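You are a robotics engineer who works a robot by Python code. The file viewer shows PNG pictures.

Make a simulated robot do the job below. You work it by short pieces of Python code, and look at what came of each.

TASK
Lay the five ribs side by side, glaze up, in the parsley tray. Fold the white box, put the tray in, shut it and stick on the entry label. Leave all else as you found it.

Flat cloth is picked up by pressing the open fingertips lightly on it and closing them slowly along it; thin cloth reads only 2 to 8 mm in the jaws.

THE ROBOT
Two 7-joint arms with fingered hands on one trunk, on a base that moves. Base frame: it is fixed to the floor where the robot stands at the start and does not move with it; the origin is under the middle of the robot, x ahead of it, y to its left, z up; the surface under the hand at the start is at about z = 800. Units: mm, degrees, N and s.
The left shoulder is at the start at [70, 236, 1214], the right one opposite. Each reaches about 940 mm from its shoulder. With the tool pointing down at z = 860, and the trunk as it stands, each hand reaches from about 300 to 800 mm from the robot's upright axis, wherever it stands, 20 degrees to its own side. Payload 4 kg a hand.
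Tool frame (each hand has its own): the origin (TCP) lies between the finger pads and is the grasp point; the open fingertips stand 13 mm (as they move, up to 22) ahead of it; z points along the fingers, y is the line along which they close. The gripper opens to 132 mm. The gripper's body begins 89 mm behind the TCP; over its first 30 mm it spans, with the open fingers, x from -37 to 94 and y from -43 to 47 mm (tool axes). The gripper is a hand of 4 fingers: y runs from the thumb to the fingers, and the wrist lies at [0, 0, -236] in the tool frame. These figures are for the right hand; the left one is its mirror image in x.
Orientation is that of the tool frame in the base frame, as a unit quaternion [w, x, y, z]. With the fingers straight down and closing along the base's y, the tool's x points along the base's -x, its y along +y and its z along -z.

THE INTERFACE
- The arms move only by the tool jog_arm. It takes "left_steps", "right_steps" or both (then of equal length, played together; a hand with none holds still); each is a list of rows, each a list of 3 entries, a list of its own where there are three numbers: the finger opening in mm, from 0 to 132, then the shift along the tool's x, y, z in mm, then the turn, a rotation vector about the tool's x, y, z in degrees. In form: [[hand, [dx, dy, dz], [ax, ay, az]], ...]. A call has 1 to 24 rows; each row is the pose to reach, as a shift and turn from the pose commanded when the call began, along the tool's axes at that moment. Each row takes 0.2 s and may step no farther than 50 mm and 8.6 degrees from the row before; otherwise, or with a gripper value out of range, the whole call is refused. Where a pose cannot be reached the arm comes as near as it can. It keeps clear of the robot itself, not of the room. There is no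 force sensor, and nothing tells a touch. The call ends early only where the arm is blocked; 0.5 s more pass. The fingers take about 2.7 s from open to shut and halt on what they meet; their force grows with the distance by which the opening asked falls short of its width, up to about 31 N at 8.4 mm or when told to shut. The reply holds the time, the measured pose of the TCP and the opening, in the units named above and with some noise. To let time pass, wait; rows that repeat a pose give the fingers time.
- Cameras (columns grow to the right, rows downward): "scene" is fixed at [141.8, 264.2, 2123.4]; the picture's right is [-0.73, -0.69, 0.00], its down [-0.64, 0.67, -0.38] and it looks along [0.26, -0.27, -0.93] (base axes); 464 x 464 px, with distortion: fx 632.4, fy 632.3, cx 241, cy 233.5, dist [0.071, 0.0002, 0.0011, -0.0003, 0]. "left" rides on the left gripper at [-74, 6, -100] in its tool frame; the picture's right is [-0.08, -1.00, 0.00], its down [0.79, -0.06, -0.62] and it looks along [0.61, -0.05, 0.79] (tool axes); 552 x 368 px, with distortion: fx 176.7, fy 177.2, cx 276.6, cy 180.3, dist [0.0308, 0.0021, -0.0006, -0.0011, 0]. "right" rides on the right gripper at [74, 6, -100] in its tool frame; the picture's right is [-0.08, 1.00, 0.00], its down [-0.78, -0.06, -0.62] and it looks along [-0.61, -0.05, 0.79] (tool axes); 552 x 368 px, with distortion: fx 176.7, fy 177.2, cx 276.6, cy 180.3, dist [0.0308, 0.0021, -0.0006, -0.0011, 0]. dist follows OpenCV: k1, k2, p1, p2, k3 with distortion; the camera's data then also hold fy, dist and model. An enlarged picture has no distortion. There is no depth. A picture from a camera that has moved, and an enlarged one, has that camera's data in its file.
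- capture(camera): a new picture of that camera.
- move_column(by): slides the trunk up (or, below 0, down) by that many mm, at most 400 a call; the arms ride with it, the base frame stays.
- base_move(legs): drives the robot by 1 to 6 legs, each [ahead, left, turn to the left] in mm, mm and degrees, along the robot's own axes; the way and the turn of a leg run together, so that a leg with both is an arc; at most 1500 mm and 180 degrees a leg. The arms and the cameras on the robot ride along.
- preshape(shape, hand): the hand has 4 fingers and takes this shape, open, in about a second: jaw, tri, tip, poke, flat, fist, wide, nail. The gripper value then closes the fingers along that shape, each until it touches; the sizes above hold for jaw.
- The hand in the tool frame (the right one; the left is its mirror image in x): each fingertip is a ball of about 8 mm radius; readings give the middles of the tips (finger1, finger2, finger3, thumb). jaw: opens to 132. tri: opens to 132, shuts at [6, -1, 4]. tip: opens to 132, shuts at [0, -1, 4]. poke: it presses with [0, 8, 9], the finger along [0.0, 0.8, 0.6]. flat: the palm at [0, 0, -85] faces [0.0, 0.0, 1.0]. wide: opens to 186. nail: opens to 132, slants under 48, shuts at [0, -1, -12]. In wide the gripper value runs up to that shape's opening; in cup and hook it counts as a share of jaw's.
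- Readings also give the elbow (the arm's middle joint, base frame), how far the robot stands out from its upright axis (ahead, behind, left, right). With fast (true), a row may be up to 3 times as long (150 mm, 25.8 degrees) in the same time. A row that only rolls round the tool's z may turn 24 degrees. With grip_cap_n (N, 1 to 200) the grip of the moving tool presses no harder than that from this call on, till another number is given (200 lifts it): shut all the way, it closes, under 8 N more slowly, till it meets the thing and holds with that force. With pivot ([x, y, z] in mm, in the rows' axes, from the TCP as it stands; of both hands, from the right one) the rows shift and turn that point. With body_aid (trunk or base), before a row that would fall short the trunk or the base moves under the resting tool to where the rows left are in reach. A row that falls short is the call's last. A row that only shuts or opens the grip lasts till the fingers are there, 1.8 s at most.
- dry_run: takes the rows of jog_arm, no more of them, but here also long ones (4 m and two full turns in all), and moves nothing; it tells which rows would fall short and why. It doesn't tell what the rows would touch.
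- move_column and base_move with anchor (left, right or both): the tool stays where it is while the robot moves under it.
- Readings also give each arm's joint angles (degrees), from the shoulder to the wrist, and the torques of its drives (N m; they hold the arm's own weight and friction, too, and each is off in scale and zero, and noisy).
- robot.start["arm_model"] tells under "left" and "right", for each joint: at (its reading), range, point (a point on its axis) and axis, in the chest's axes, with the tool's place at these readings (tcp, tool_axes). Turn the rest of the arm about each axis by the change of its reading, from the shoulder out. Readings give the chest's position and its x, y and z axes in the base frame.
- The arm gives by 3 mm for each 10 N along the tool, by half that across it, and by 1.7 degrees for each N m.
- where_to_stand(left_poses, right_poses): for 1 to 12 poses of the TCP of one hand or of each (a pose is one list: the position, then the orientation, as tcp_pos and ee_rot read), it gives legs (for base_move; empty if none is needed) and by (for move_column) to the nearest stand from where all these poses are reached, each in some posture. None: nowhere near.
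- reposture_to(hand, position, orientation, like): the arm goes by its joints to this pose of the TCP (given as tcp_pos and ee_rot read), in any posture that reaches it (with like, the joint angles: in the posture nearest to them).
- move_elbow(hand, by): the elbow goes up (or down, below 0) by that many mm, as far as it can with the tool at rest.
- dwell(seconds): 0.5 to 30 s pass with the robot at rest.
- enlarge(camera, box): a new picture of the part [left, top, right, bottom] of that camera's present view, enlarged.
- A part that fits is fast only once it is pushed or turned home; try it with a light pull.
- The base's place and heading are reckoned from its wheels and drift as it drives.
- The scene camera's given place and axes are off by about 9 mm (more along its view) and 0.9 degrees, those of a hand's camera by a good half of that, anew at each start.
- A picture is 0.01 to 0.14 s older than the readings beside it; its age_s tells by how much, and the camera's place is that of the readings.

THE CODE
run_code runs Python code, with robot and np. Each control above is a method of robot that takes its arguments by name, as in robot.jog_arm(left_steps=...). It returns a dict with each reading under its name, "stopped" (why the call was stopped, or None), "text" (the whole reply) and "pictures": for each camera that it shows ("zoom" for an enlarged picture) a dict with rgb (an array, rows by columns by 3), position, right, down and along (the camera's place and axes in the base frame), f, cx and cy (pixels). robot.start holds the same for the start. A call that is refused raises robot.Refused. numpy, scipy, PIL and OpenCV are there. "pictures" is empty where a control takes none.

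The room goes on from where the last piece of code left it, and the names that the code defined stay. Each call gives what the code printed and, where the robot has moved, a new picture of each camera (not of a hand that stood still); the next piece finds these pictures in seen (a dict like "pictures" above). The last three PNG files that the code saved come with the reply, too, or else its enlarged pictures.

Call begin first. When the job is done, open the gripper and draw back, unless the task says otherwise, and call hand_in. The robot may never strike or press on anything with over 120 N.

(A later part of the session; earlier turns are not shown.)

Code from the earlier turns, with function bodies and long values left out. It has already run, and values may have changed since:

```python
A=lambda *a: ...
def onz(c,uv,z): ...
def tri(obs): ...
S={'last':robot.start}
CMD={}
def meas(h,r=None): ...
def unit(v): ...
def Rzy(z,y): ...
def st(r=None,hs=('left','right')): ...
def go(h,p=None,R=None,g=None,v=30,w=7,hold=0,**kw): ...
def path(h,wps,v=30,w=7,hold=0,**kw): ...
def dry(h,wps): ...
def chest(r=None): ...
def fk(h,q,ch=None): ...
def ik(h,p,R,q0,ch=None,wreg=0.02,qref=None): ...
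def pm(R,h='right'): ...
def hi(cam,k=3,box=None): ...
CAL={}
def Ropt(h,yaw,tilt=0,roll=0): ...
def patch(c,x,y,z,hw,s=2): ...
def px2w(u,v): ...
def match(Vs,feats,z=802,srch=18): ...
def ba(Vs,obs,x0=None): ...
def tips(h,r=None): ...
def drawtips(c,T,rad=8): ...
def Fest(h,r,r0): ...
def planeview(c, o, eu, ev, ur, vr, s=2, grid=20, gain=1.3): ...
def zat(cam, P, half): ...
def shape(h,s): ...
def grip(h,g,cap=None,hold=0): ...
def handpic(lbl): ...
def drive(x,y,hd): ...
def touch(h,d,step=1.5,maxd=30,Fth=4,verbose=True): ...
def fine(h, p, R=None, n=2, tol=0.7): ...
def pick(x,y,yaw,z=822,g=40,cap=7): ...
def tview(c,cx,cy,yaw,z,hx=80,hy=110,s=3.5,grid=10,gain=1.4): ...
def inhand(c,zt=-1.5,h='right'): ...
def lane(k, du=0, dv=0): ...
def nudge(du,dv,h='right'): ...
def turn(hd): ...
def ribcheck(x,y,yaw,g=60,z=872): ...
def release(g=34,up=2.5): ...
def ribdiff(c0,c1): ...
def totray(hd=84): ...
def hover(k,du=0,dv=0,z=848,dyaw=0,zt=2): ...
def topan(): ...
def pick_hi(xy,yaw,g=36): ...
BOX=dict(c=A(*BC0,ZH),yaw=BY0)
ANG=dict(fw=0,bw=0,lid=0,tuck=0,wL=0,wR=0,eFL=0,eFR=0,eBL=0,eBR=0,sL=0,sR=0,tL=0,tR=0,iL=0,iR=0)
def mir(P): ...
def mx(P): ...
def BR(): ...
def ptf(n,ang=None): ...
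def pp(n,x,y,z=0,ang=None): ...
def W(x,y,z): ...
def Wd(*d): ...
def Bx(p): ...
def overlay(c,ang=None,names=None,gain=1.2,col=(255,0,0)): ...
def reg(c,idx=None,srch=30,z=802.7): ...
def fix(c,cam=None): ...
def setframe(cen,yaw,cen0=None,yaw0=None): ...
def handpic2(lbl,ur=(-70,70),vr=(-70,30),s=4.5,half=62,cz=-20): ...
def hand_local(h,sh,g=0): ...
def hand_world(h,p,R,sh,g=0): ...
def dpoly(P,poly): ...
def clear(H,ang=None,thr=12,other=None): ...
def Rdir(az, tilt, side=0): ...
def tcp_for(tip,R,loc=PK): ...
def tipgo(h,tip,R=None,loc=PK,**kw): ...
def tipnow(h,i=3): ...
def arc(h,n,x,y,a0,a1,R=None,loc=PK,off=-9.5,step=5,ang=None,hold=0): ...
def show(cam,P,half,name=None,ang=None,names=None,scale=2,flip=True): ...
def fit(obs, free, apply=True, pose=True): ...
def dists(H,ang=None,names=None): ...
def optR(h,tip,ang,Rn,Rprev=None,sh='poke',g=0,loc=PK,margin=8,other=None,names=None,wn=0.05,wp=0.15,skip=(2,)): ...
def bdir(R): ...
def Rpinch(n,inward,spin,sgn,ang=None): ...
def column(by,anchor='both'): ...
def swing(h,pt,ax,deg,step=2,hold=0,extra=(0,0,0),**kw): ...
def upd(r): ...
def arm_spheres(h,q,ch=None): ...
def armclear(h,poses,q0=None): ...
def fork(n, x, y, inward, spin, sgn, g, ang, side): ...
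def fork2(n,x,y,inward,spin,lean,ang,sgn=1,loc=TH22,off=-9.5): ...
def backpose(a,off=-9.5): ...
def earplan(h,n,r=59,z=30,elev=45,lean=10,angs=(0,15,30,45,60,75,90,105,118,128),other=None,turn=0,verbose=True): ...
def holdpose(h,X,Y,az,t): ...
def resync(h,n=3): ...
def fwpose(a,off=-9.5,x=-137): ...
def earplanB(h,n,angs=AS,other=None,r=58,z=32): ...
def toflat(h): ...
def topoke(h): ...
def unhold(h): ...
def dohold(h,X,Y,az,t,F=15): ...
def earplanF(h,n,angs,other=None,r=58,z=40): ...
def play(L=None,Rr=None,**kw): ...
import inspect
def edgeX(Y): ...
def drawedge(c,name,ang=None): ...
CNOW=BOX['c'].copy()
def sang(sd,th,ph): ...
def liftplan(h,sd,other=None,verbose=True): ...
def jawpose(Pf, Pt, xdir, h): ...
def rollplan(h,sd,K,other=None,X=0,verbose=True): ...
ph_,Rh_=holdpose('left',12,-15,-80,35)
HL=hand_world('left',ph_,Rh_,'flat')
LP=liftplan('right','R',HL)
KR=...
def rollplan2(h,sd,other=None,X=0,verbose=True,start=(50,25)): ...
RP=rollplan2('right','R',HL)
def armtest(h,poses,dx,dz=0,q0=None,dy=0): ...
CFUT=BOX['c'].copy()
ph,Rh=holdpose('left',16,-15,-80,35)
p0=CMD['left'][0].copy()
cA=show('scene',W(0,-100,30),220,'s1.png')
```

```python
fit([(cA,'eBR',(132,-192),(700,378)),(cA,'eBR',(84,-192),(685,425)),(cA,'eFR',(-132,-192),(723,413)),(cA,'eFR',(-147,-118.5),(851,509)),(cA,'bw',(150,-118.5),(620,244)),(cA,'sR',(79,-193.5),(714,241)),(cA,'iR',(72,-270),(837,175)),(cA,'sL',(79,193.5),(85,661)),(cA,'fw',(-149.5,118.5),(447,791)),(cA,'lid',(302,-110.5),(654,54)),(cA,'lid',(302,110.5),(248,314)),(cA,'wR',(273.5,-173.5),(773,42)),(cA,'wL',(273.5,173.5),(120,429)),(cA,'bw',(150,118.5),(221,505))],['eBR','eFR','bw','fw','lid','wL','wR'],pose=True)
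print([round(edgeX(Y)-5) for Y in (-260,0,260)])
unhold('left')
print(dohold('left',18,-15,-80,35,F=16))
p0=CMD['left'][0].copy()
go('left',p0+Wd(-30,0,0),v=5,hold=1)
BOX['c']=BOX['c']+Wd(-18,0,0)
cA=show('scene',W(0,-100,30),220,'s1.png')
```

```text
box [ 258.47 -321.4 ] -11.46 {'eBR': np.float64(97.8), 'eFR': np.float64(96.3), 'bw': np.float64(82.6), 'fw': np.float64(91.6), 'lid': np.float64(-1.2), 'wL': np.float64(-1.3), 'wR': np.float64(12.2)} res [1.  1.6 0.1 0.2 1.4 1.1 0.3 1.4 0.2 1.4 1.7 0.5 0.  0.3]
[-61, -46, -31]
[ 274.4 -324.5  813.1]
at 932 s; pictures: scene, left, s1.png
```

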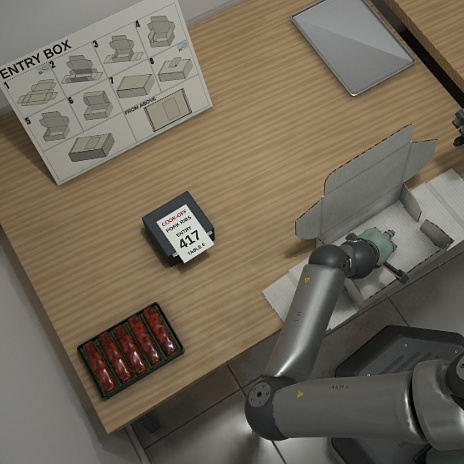

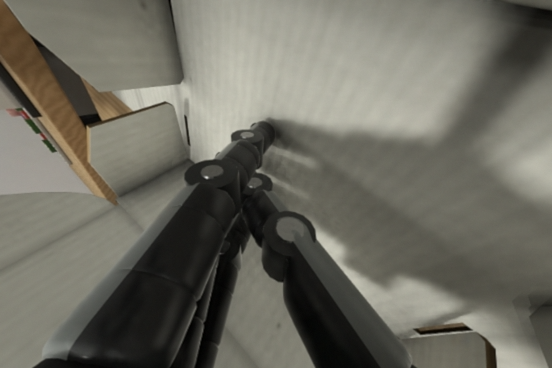

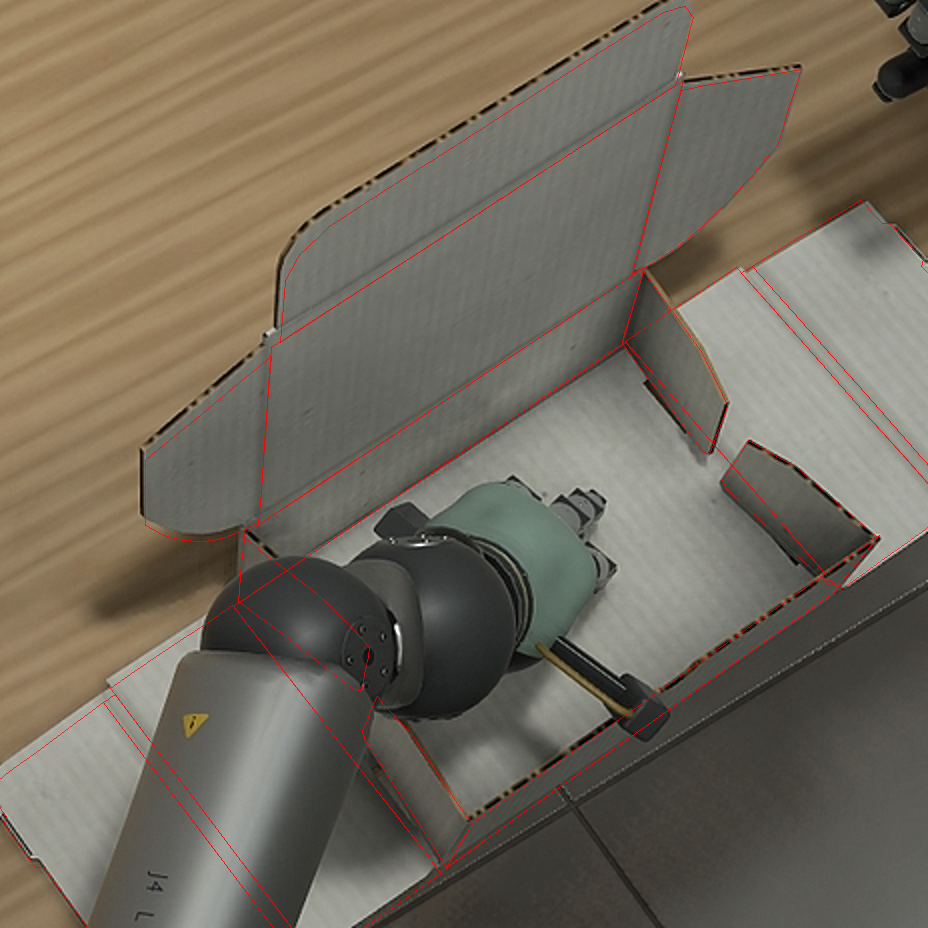

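```python
fit([(cA,'eBR',(132,-192),(727,404)),(cA,'eBR',(84,-192),(710,452)),(cA,'eFR',(-132,-192),(750,441)),(cA,'eFR',(-147,-118.5),(877,539)),(cA,'bw',(150,-118.5),(645,269)),(cA,'sR',(79,-193.5),(739,267)),(cA,'iR',(72,-270),(866,200)),(cA,'sL',(79,193.5),(106,681)),(cA,'fw',(-149.5,118.5),(469,820)),(cA,'lid',(302,-110.5),(680,78)),(cA,'lid',(302,110.5),(270,335)),(cA,'wR',(273.5,-173.5),(800,67)),(cA,'wL',(273.5,173.5),(142,449)),(cA,'bw',(150,118.5),(243,529)),(cA,'base',(-78.5,-121.5),(843,587))],['eBR','eFR','bw','fw','lid','wL','wR'],pose=True)
print([round(edgeX(Y)-5) for Y in (-260,0,260)])
unhold('left')
ph,Rh=holdpose('left',14,-12,-88,35);go('left',ph+A(0,0,14),Rh,v=10,hold=1);print(touch('left',(0,0,-1),step=2.5,maxd=30,Fth=16,verbose=False))
HL=hand_world('left',*meas('left'),'flat')
LP=liftplan('right','R',HL,verbose=False)[:-1]
p0,R0=LP[0]
pre=(p0+Wd(-30,-20,90),R0)
print(armclear('right',[pre]+LP[:2]))
print(dry('right',[pre]+LP))
```

```text
box [ 242.19 -318.43] -12.04 {'eBR': np.float64(97.7), 'eFR': np.float64(96.5), 'bw': np.float64(82.5), 'fw': np.float64(91.0), 'lid': np.float64(-1.8), 'wL': np.float64(-1.4), 'wR': np.float64(12.6)} res [0.6 0.9 0.5 0.2 1.7 0.2 1.1 0.9 0.3 1.8 1.5 0.9 0.4 0.4 2.8]
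[-42, -30, -17]
[ 256.8 -317.2  813.7]
['q=[  39.   88. -143.  136.   54.   -3.   30.] e=0 m=4 skewer=365 table2=227 box/table=272', 'q=[  34.   70. -136.  119.   60.  -11.   40.] e=0 m=11 skewer=280 table2=162 box/table=188', 'q=[  39.   71. -134.  119.   54.  -13.   44.] e=0 m=13 skewer=274 table2=129 box/table=162']
every row is in reach
right fingertips at the last pose, as now bent (base frame): [[202.0, -389.0, 918.0], [223.0, -398.0, 918.0], [244.0, -406.0, 918.0], [226.0, -389.0, 880.0]]
at 942 s; pictures: scene, left
```

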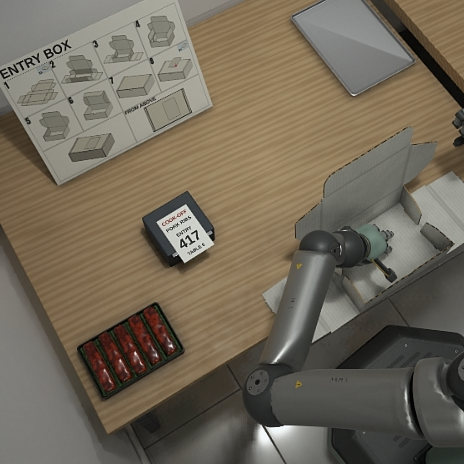

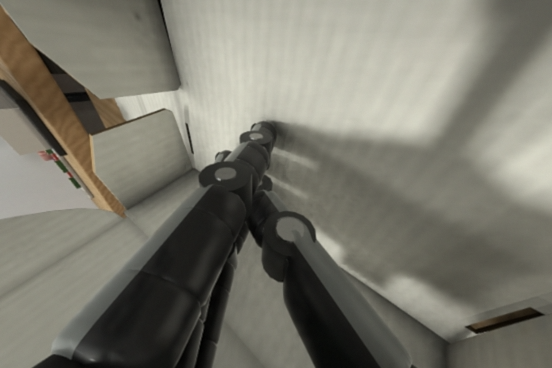

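```python
go('right',*pre);go('right',*LP[0],v=20,hold=1);st()
print(Bx(tipnow('right')))
c5=show('right',W(-60,-240,0),120,'r.png',names=['iR','tR','sR'])
```

```text
l: p=[ 255.6 -318.2  813.5] err=[-0.46 -0.28  7.59] aerr=0.7 z=[-0.1  -0.57 -0.81] y=[-0.14 -0.8   0.58] open=0.0 q=[ 41.  39. -73. 106. -53. -16.  42.] elb=[ 194.  124. 1104.]
r: p=[  87.4 -548.   785. ] err=[ 0.85 -1.29 -1.01] aerr=0.3 z=[ 0.72  0.31 -0.62] y=[0.56 0.24 0.79] open=0.3 q=[  23.   72. -122.  119.   55.   -9.   38.] elb=[-110. -830. 1186.]
t 945.6 base [-132.9, -263.9, -8.1] chest z 1314.2 stopped None
[-101.68 -255.9   -18.56]
at 946 s; pictures: scene, right, r.png
```

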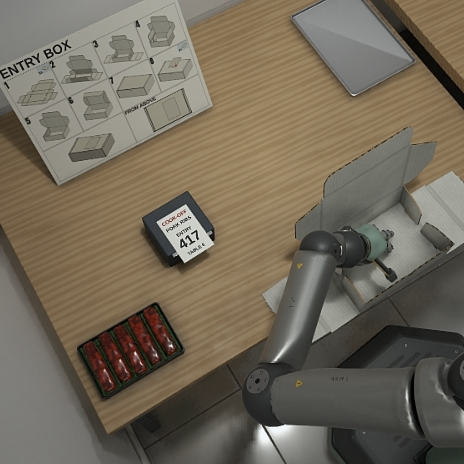

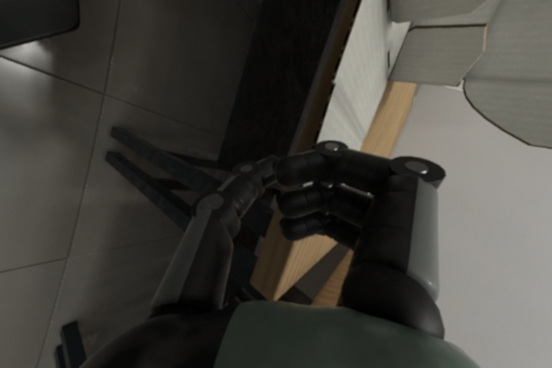

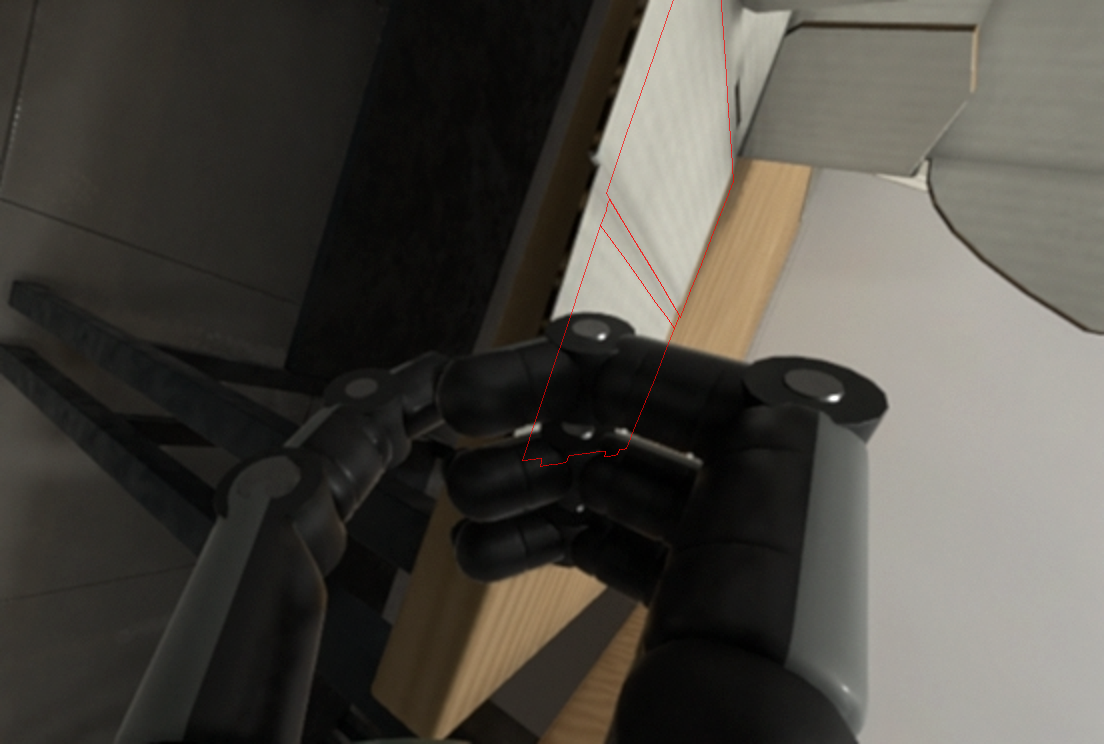

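```python
cA=show('scene',W(0,-130,0),150,'s1.png')
p,R=meas('right');print((tips('right')-p)@R)
print(Bx(onz(c5,(597,158),801.7)),Bx(c5['position']),c5['f'])
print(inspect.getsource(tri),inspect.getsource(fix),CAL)
```

```text
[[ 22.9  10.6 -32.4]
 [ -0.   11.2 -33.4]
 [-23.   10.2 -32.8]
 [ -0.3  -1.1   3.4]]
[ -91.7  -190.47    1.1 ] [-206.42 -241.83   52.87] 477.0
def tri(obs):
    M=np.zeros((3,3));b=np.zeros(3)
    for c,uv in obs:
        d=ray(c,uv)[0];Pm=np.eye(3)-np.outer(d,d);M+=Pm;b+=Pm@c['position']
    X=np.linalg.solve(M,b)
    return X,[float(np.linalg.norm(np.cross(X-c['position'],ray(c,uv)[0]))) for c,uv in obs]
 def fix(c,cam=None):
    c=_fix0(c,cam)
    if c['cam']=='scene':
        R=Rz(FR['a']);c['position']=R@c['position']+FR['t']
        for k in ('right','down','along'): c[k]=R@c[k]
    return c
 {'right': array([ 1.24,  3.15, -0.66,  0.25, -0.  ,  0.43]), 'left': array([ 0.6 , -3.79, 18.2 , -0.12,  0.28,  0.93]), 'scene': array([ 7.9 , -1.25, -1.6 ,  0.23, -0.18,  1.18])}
at 946 s; pictures: s1.png
```

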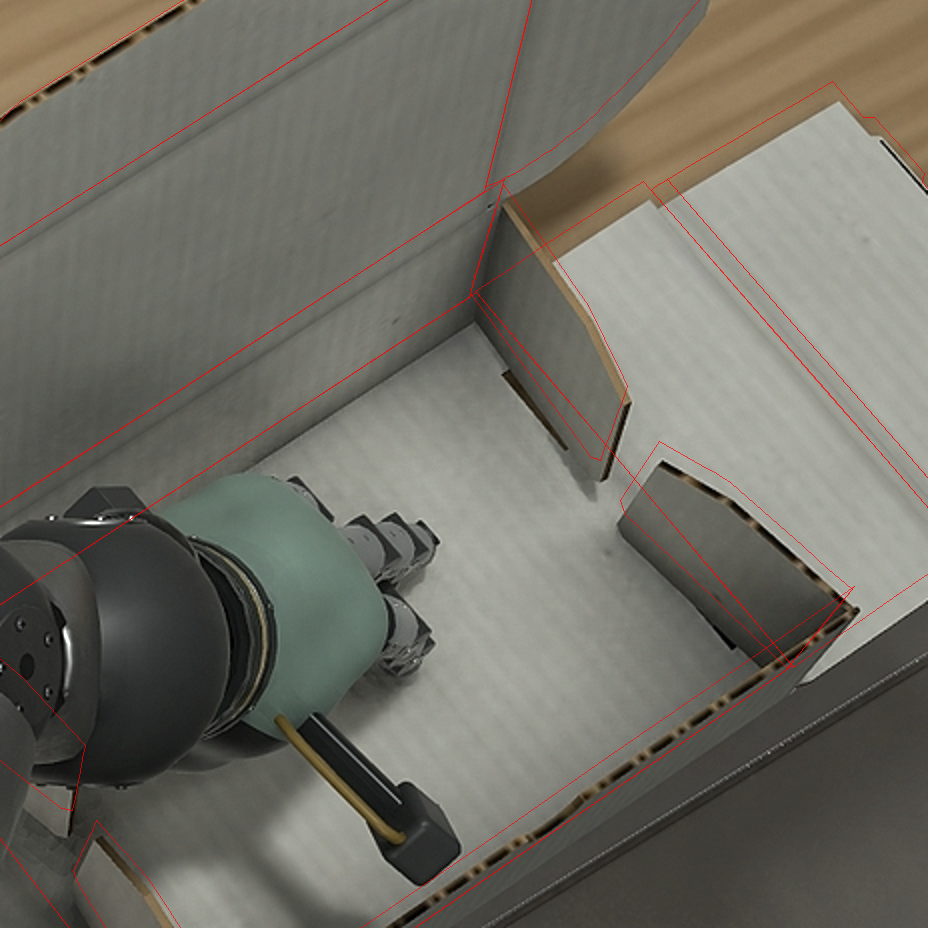

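```python
fit([(cA,'eBR',(132,-192),(629,403)),(cA,'eBR',(84,-192),(605,478)),(cA,'eFR',(-132,-192),(662,462)),(cA,'eFR',(-147,-118.5),(857,611)),(cA,'bw',(150,-118.5),(505,201)),(cA,'sR',(79,-193.5),(649,200)),(cA,'iR',(72,-270),(839,101)),(cA,'base',(-78.5,-121.5),(799,686)),(cA,'eFL',(-132,192),(98,839)),(c5,'sR',(-79,-193.5),(597,158))],['eBR','eFR','bw','fw','eFL'],pose=True)
print([round(edgeX(Y)-5) for Y in (-260,0,260)],Bx(tips('left')))
HL=hand_world('left',*meas('left'),'flat')
LP=liftplan('right','R',HL,verbose=False)[:-1]
LP=[(p+Wd(0,2,3),R) for p,R in LP]
path('right',LP[:2],v=12);path('right',LP[2:8],v=14,hold=1)
print(Bx(tipnow('right')))
cA=show('scene',W(0,-150,40),150,'s1.png',ang=sang('R',48,32))
```

```text
box [ 237.15 -313.84] -12.27 {'eBR': np.float64(97.8), 'eFR': np.float64(96.6), 'bw': np.float64(81.1), 'fw': np.float64(91.5), 'eFL': np.float64(96.5)} res [0.4 0.7 0.3 0.5 1.8 0.3 0.3 0.9 0.3 2.9]
[-35, -24, -12] [[ -3.61 -16.32   6.73]
 [ 20.79 -37.3   19.15]
 [ 42.5  -15.62   7.41]
 [ 20.23 -18.64  25.08]]
[  -1.21 -191.07  109.75]
at 951 s; pictures: scene, right, left, s1.png
```

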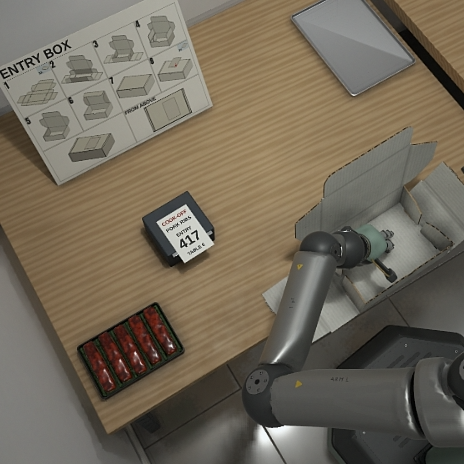

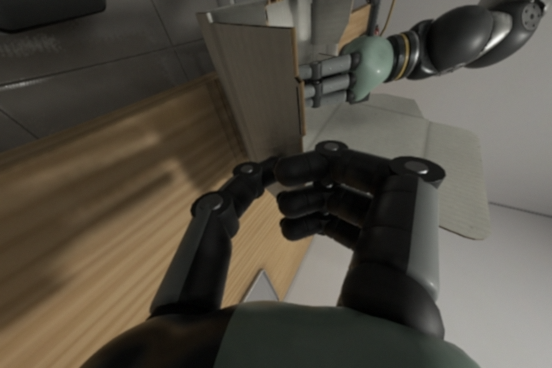

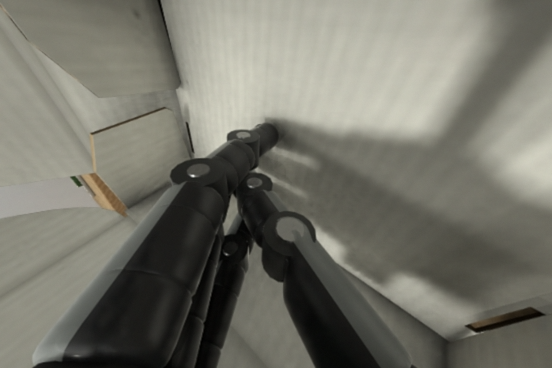

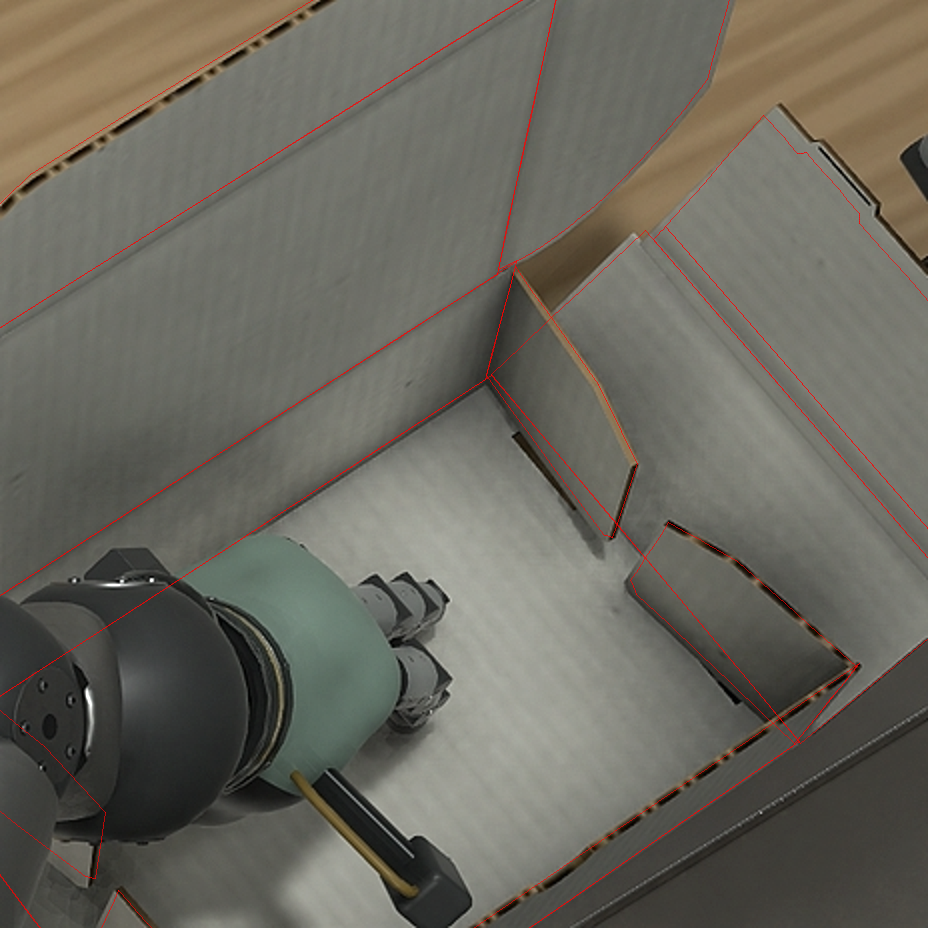

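```python
path('right',LP[8:11],v=12,hold=1)
cA=show('scene',W(0,-120,60),130,'s1.png',ang=sang('R',90,34))
path('right',LP[11:],v=10,hold=1)
cB=show('scene',W(0,-120,60),130,'s2.png',ang=sang('R',90,95))
c6=show('left',W(0,-120,50),130,'l.png',ang=sang('R',90,95),names=['sR','tR','iR'])
```

```text
at 955 s; pictures: scene, right, left, s1.png, s2.png, l.png
```

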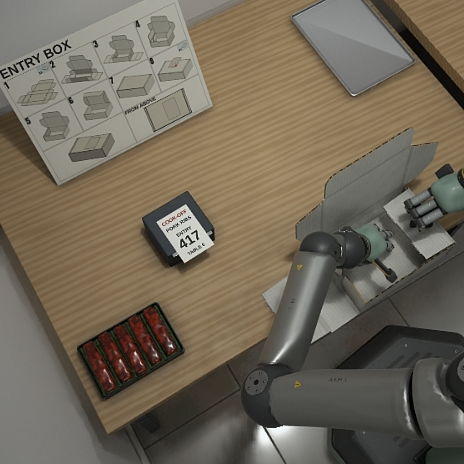

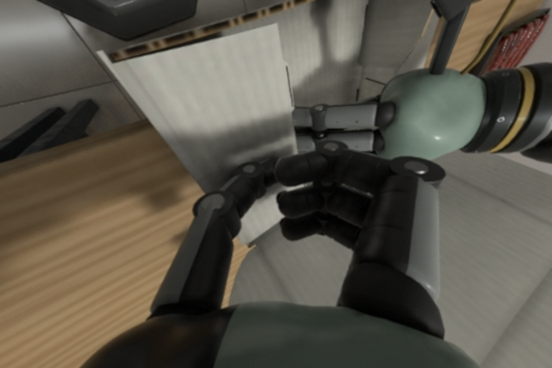

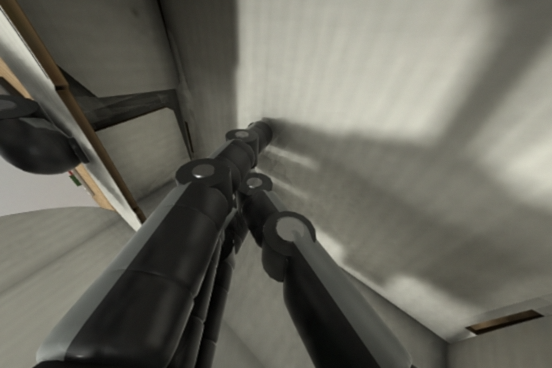

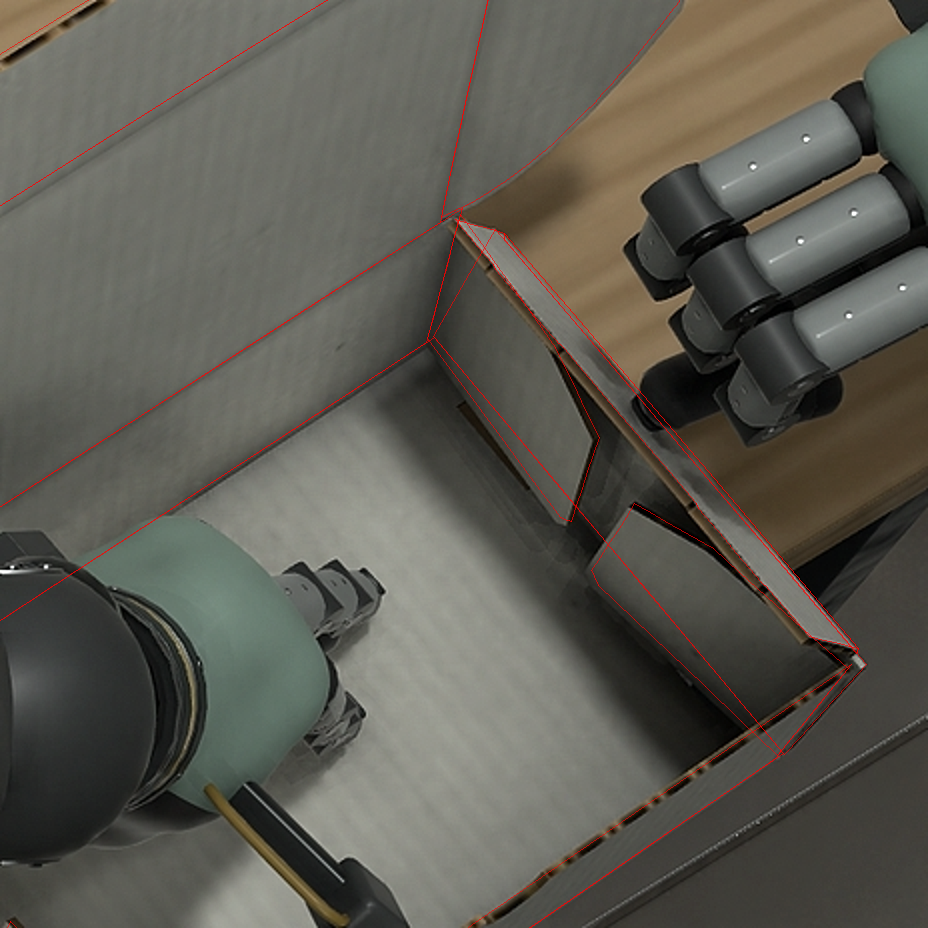

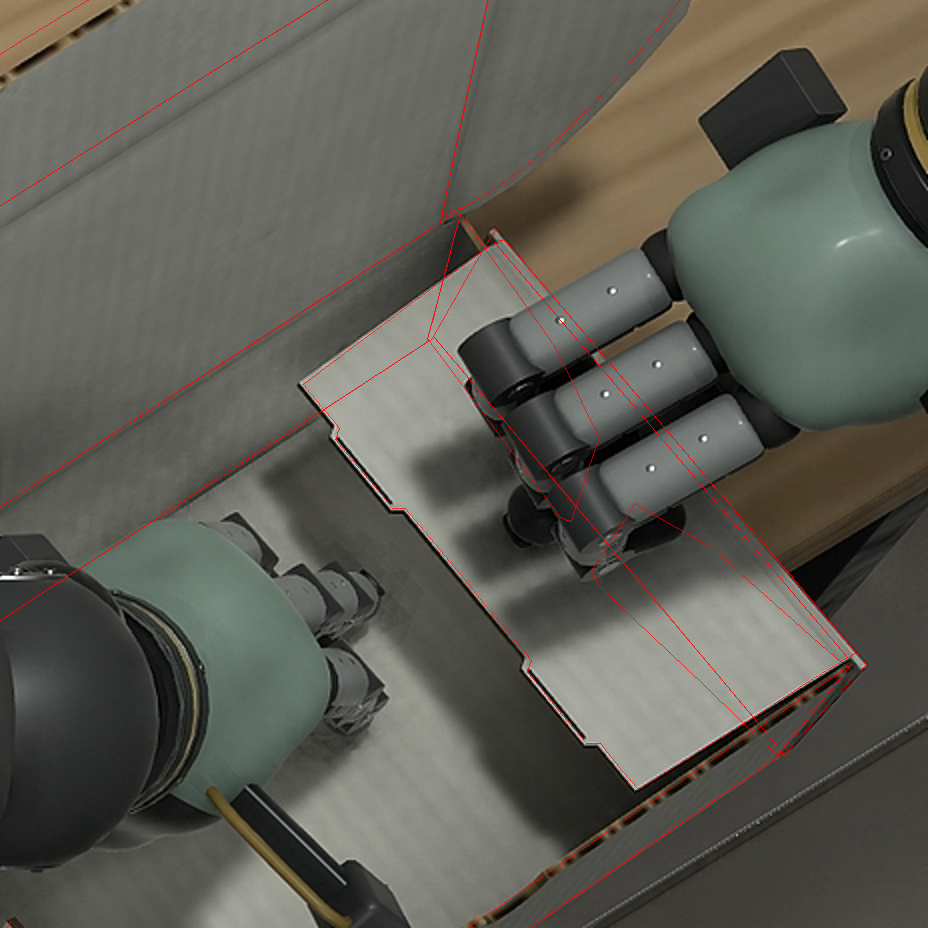

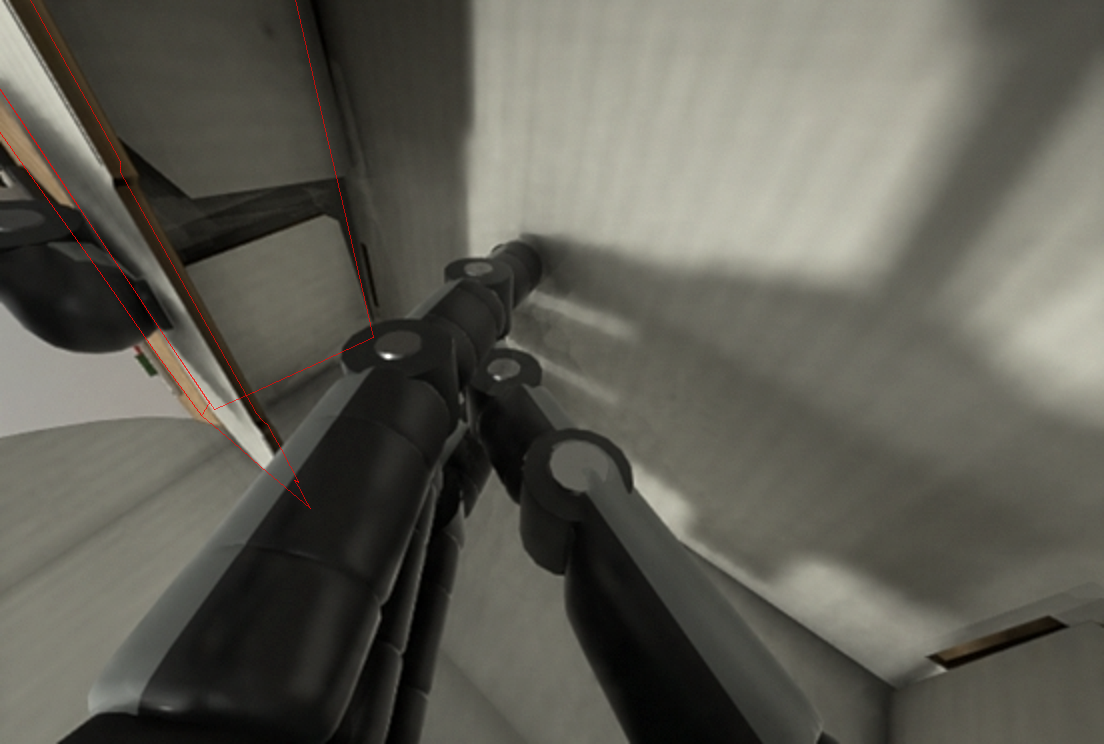

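```python
path('right',LP[::-1][1:8],v=16)
R=Rdir(88,52)
go('right',tcp_for(W(-5,-250,125),R),R,v=20)
go('right',tcp_for(W(-10,-265,160),R),R,v=20)
shape('right','jaw');grip('right',64,cap=200,hold=2)
cA=show('scene',W(0,-150,50),150,'s1.png',ang=sang('R',52,20))
c6=show('right',W(0,-160,60),150,'r.png',ang=sang('R',52,20),names=['sR','tR','iR'])
st()
```

```text
l: p=[ 258.3 -320.1  815. ] err=[ 2.24 -2.18  9.09] aerr=0.7 z=[-0.1  -0.57 -0.81] y=[-0.14 -0.8   0.58] open=126.1 q=[ 41.  40. -73. 107. -53. -16.  43.] elb=[ 195.  128. 1100.]
r: p=[ 170.3 -577.9  958.6] err=[ 0.62 -1.8  -1.31] aerr=0.2 z=[ 0.19  0.76 -0.62] y=[0.15 0.6  0.79] open=64.1 q=[ 60.  94. -91. 122. -35.  31.  34.] elb=[-144. -851. 1306.]
t 964.6 base [-132.9, -263.9, -8.2] chest z 1309.0 stopped None
at 965 s; pictures: scene, right, left, s1.png, r.png
```

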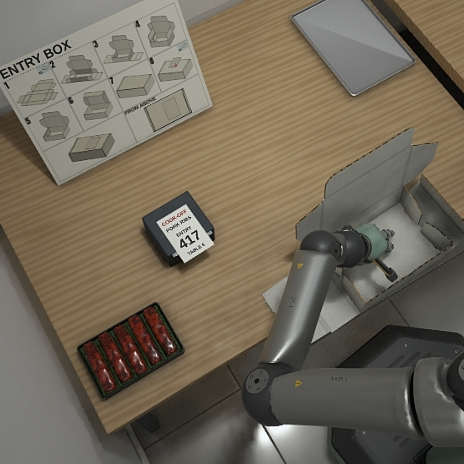

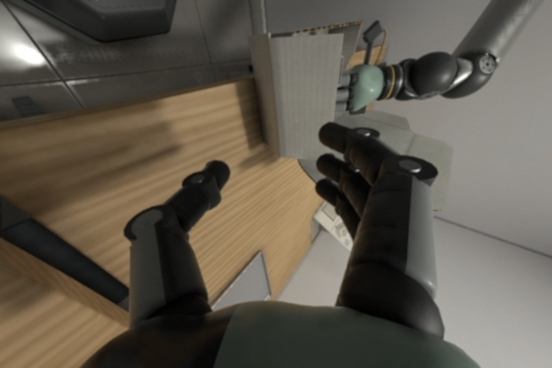

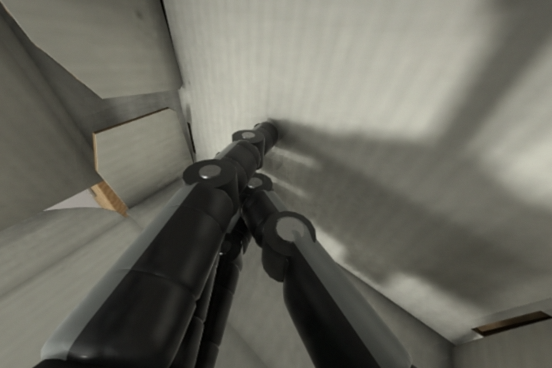

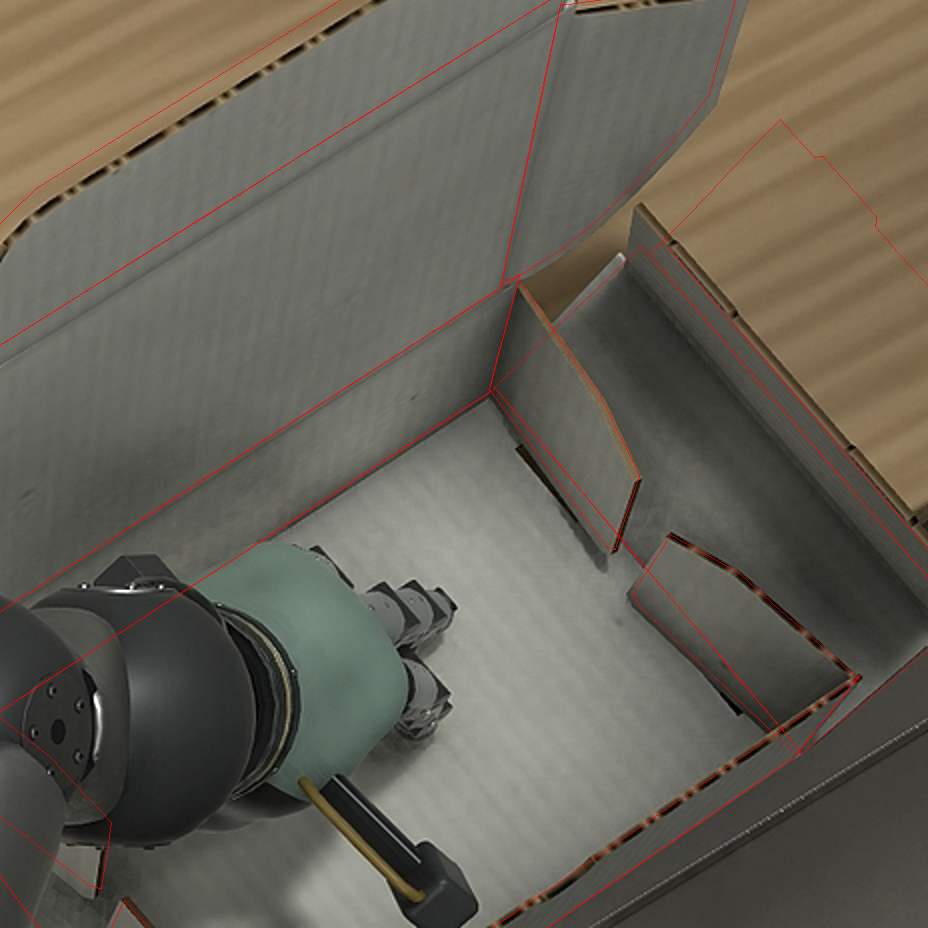

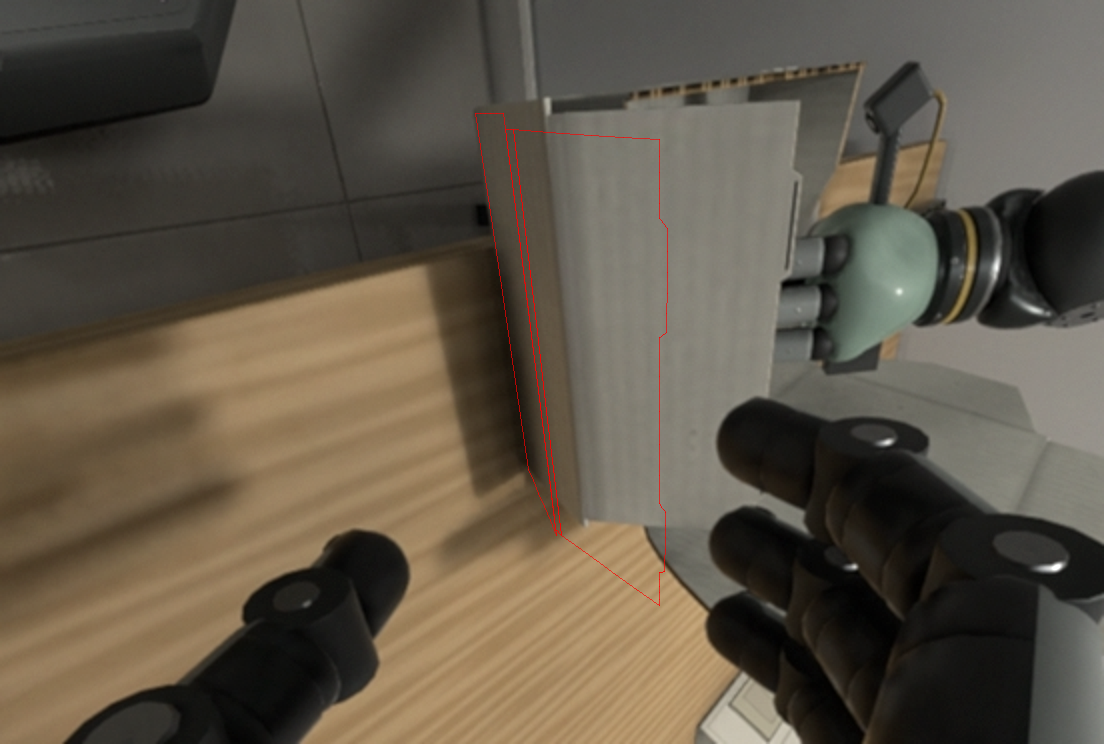

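```python
ANG.update(sang('R',62,46))
fit([(cA,'sR',(79,-193.5),(622,256)),(cA,'iR',(72,-270),(638,205)),(c6,'iR',(-72,-270),(799,101)),(c6,'sR',(-79,-193.5),(547,100)),(c6,'sR',(79,-193.5),(585,523)),(c6,'sR',(-79,-121.5),(474,109)),(cA,'eBR',(132,-192),(639,479)),(cA,'eBR',(84,-192),(615,551)),(cA,'eFR',(-132,-192),(670,536)),(cA,'eFR',(-147,-118.5),(859,679)),(cA,'bw',(150,-118.5),(520,286)),(cA,'base',(-78.5,-121.5),(803,752)),(cA,'eFL',(-132,192),(124,901))],['sR','tR','iR','eBR','eFR','bw','fw','eFL'],pose=True)
HL=hand_world('left',*meas('left'),'flat')
def rollplan2(h,sd,other=None,X=0,verbose=True):
    sy=1 if sd=='L' else -1;out=[]
    for th,ph,off,t,g in [(62,46,-35,50,64),(62,46,-9,50,64),(76,46,-9,52,68),(90,46,-9,50,70),(90,66,-9,45,70)]:
        a=sang(sd,th,ph);Pf=pp('i'+sd,X,sy*(200.5+50),off,a);R=Rdir(-sy*90,t);p=Pf-R@A(0,g/2+8,5);out.append((p,R,float(g)))
        if verbose: print(th,ph,'F',Bx(Pf).round(0),'T',Bx(p+R@A(0,-g/2-9,4)).round(0),clear(hand_world(h,p,R,'jaw',g),a,thr=6,other=other))
    return out+rollplan(h,sd,KR[5:],other,X,verbose=verbose)
RP=rollplan2('right','R',HL,X=3)
print(dry('right',[(p,R) for p,R,g in RP]))
```

```text
box [ 235.82 -313.57] -12.29 {'sR': np.float64(63.7), 'tR': np.float64(44.7), 'iR': np.float64(0.0), 'eBR': np.float64(98.5), 'eFR': np.float64(96.4), 'bw': np.float64(80.6), 'fw': np.float64(92.7), 'eFL': np.float64(96.6)} res [0.6 1.2 1.6 0.8 1.3 0.4 0.2 1.2 0.4 0.4 2.8 1.4 0.3]
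62 46 F [   3. -174.  130.] T [   3. -226.   69.] hands ftip-finger:165
62 46 F [   3. -149.  122.] T [   3. -202.   61.] iR/ftip:0 hands ftip-finger:139
76 46 F [   3. -119.  125.] T [   3. -172.   59.] iR/ftip:-0 hands ftip-finger:113
90 46 F [  3. -89. 121.] T [   3. -146.   55.] iR/ftip:0 hands ftip-finger:85
90 66 F [  3. -76. 107.] T [   3. -138.   47.] iR/ftip:-0 hands ftip-finger:67
90 90 F [  3. -66.  87.] T [   3. -132.   35.] g 66 z=[ 0.    0.62 -0.78] y=[-0.    0.78  0.62] sR/ttip:1 iR/ftip:-1 hands ftip-finger:49
90 110 F [  3. -66.  68.] T [   3. -130.   33.] g 57 z=[-0.    0.48 -0.88] y=[0.   0.88 0.48] sR/ttip:-0 iR/ftip:-1 hands ftip-finger:40
90 130 F [  3. -71.  51.] T [   3. -130.   31.] g 46 z=[-0.    0.31 -0.95] y=[0.   0.95 0.31] sR/ttip:-0 iR/ftip:-0 hands ftip-ftip:37
90 150 F [  3. -82.  36.] T [   3. -130.   28.] g 32 z=[ 0.    0.16 -0.99] y=[-0.    0.99  0.16] sR/ttip:-0 iR/ftip:-0 hands finger-ftip:36
90 165 F [  3. -93.  28.] T [   3. -130.   26.] g 21 z=[ 0.    0.04 -1.  ] y=[-0.    1.    0.04] sR/ttip:-0 iR/ftip:-0 hands finger-ftip:38
90 180 F [   3. -106.   23.] T [   3. -130.   24.] g 8 z=[-0.   -0.06 -1.  ] y=[-0.    1.   -0.06] eBR/ftip:-4 eFR/ftip:-3 sR/ttip:-0 iR/ftip:-0 hands finger-ftip:46
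every row is in reach
right fingertips at the last pose, as now bent (base frame): [[200.0, -386.0, 820.0], [222.0, -392.0, 820.0], [245.0, -396.0, 820.0], [205.0, -471.0, 826.0]]
at 965 s; pictures: scene
```

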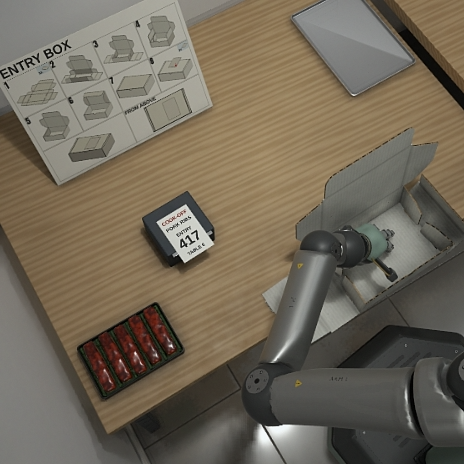

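```python
def rollfine(h,sd,X=0,dY=0):
    KK=A(KR[5:],float) if False else np.array(KR[5:],float)
    phs=np.arange(90,180.1,1.0)
    K=[(90,ph,*[np.interp(ph,KK[:,1],KK[:,j]) for j in (2,3,4)]) for ph in phs]
    P=rollplan(h,sd,K,None,X,verbose=False);out=[(phs[0],P[0])]
    for ph,q in zip(phs[1:],P[1:]):
        if out[-1][1][2]-q[2]>=3.2: out.append((ph,q))
    return out
RF=rollfine('right','R',X=3)
print([(ph,round(q[2],1)) for ph,q in RF])
go('right',RP[0][0],RP[0][1],v=20,grip_cap_n=14)
path('right',RP[1:5],v=10)
path('right',[q for ph,q in RF if ph<=122],v=6,w=4,hold=1)
cA=show('scene',W(0,-110,50),120,'s1.png',ang=sang('R',90,120))
path('right',[q for ph,q in RF if 122<ph<=152],v=6,w=4,hold=1)
cB=show('scene',W(0,-110,50),120,'s2.png',ang=sang('R',90,150))
c6=show('left',W(0,-120,30),110,'l.png',ang=sang('R',90,150),names=['sR','tR','iR'])
st();print(Bx(tips('right')))
```

```text
[(np.float64(90.0), 66.2), (np.float64(98.0), 62.8), (np.float64(105.0), 59.5), (np.float64(112.0), 55.8), (np.float64(119.0), 52.1), (np.float64(125.0), 48.7), (np.float64(131.0), 45.0), (np.float64(137.0), 41.2), (np.float64(142.0), 37.9), (np.float64(147.0), 34.4), (np.float64(152.0), 30.8), (np.float64(157.0), 27.0), (np.float64(162.0), 23.1), (np.float64(166.0), 19.8), (np.float64(170.0), 16.5), (np.float64(174.0), 13.2), (np.float64(178.0), 9.8)]
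l: p=[ 257.1 -318.7  815. ] err=[ 1.04 -0.78  9.09] aerr=0.7 z=[-0.1  -0.57 -0.81] y=[-0.14 -0.8   0.58] open=126.1 q=[ 41.  39. -73. 107. -53. -16.  43.] elb=[ 192.  125. 1102.]
r: p=[ 216.2 -419.2  836.2] err=[ 0.23 -0.5   0.2 ] aerr=0.4 z=[ 0.03  0.13 -0.99] y=[0.21 0.97 0.14] open=32.8 q=[  72.   37. -102.  120.  -68.  -24.   82.] elb=[ 150. -731. 1215.]
t 974.2 base [-132.9, -263.9, -8.2] chest z 1313.5 stopped None
[[ -20.25  -82.38   34.4 ]
 [   3.16  -82.72   33.86]
 [  25.56  -82.84   33.96]
 [   3.22 -129.02   31.4 ]]
at 975 s; pictures: scene, right, left, s1.png, s2.png, l.png
```

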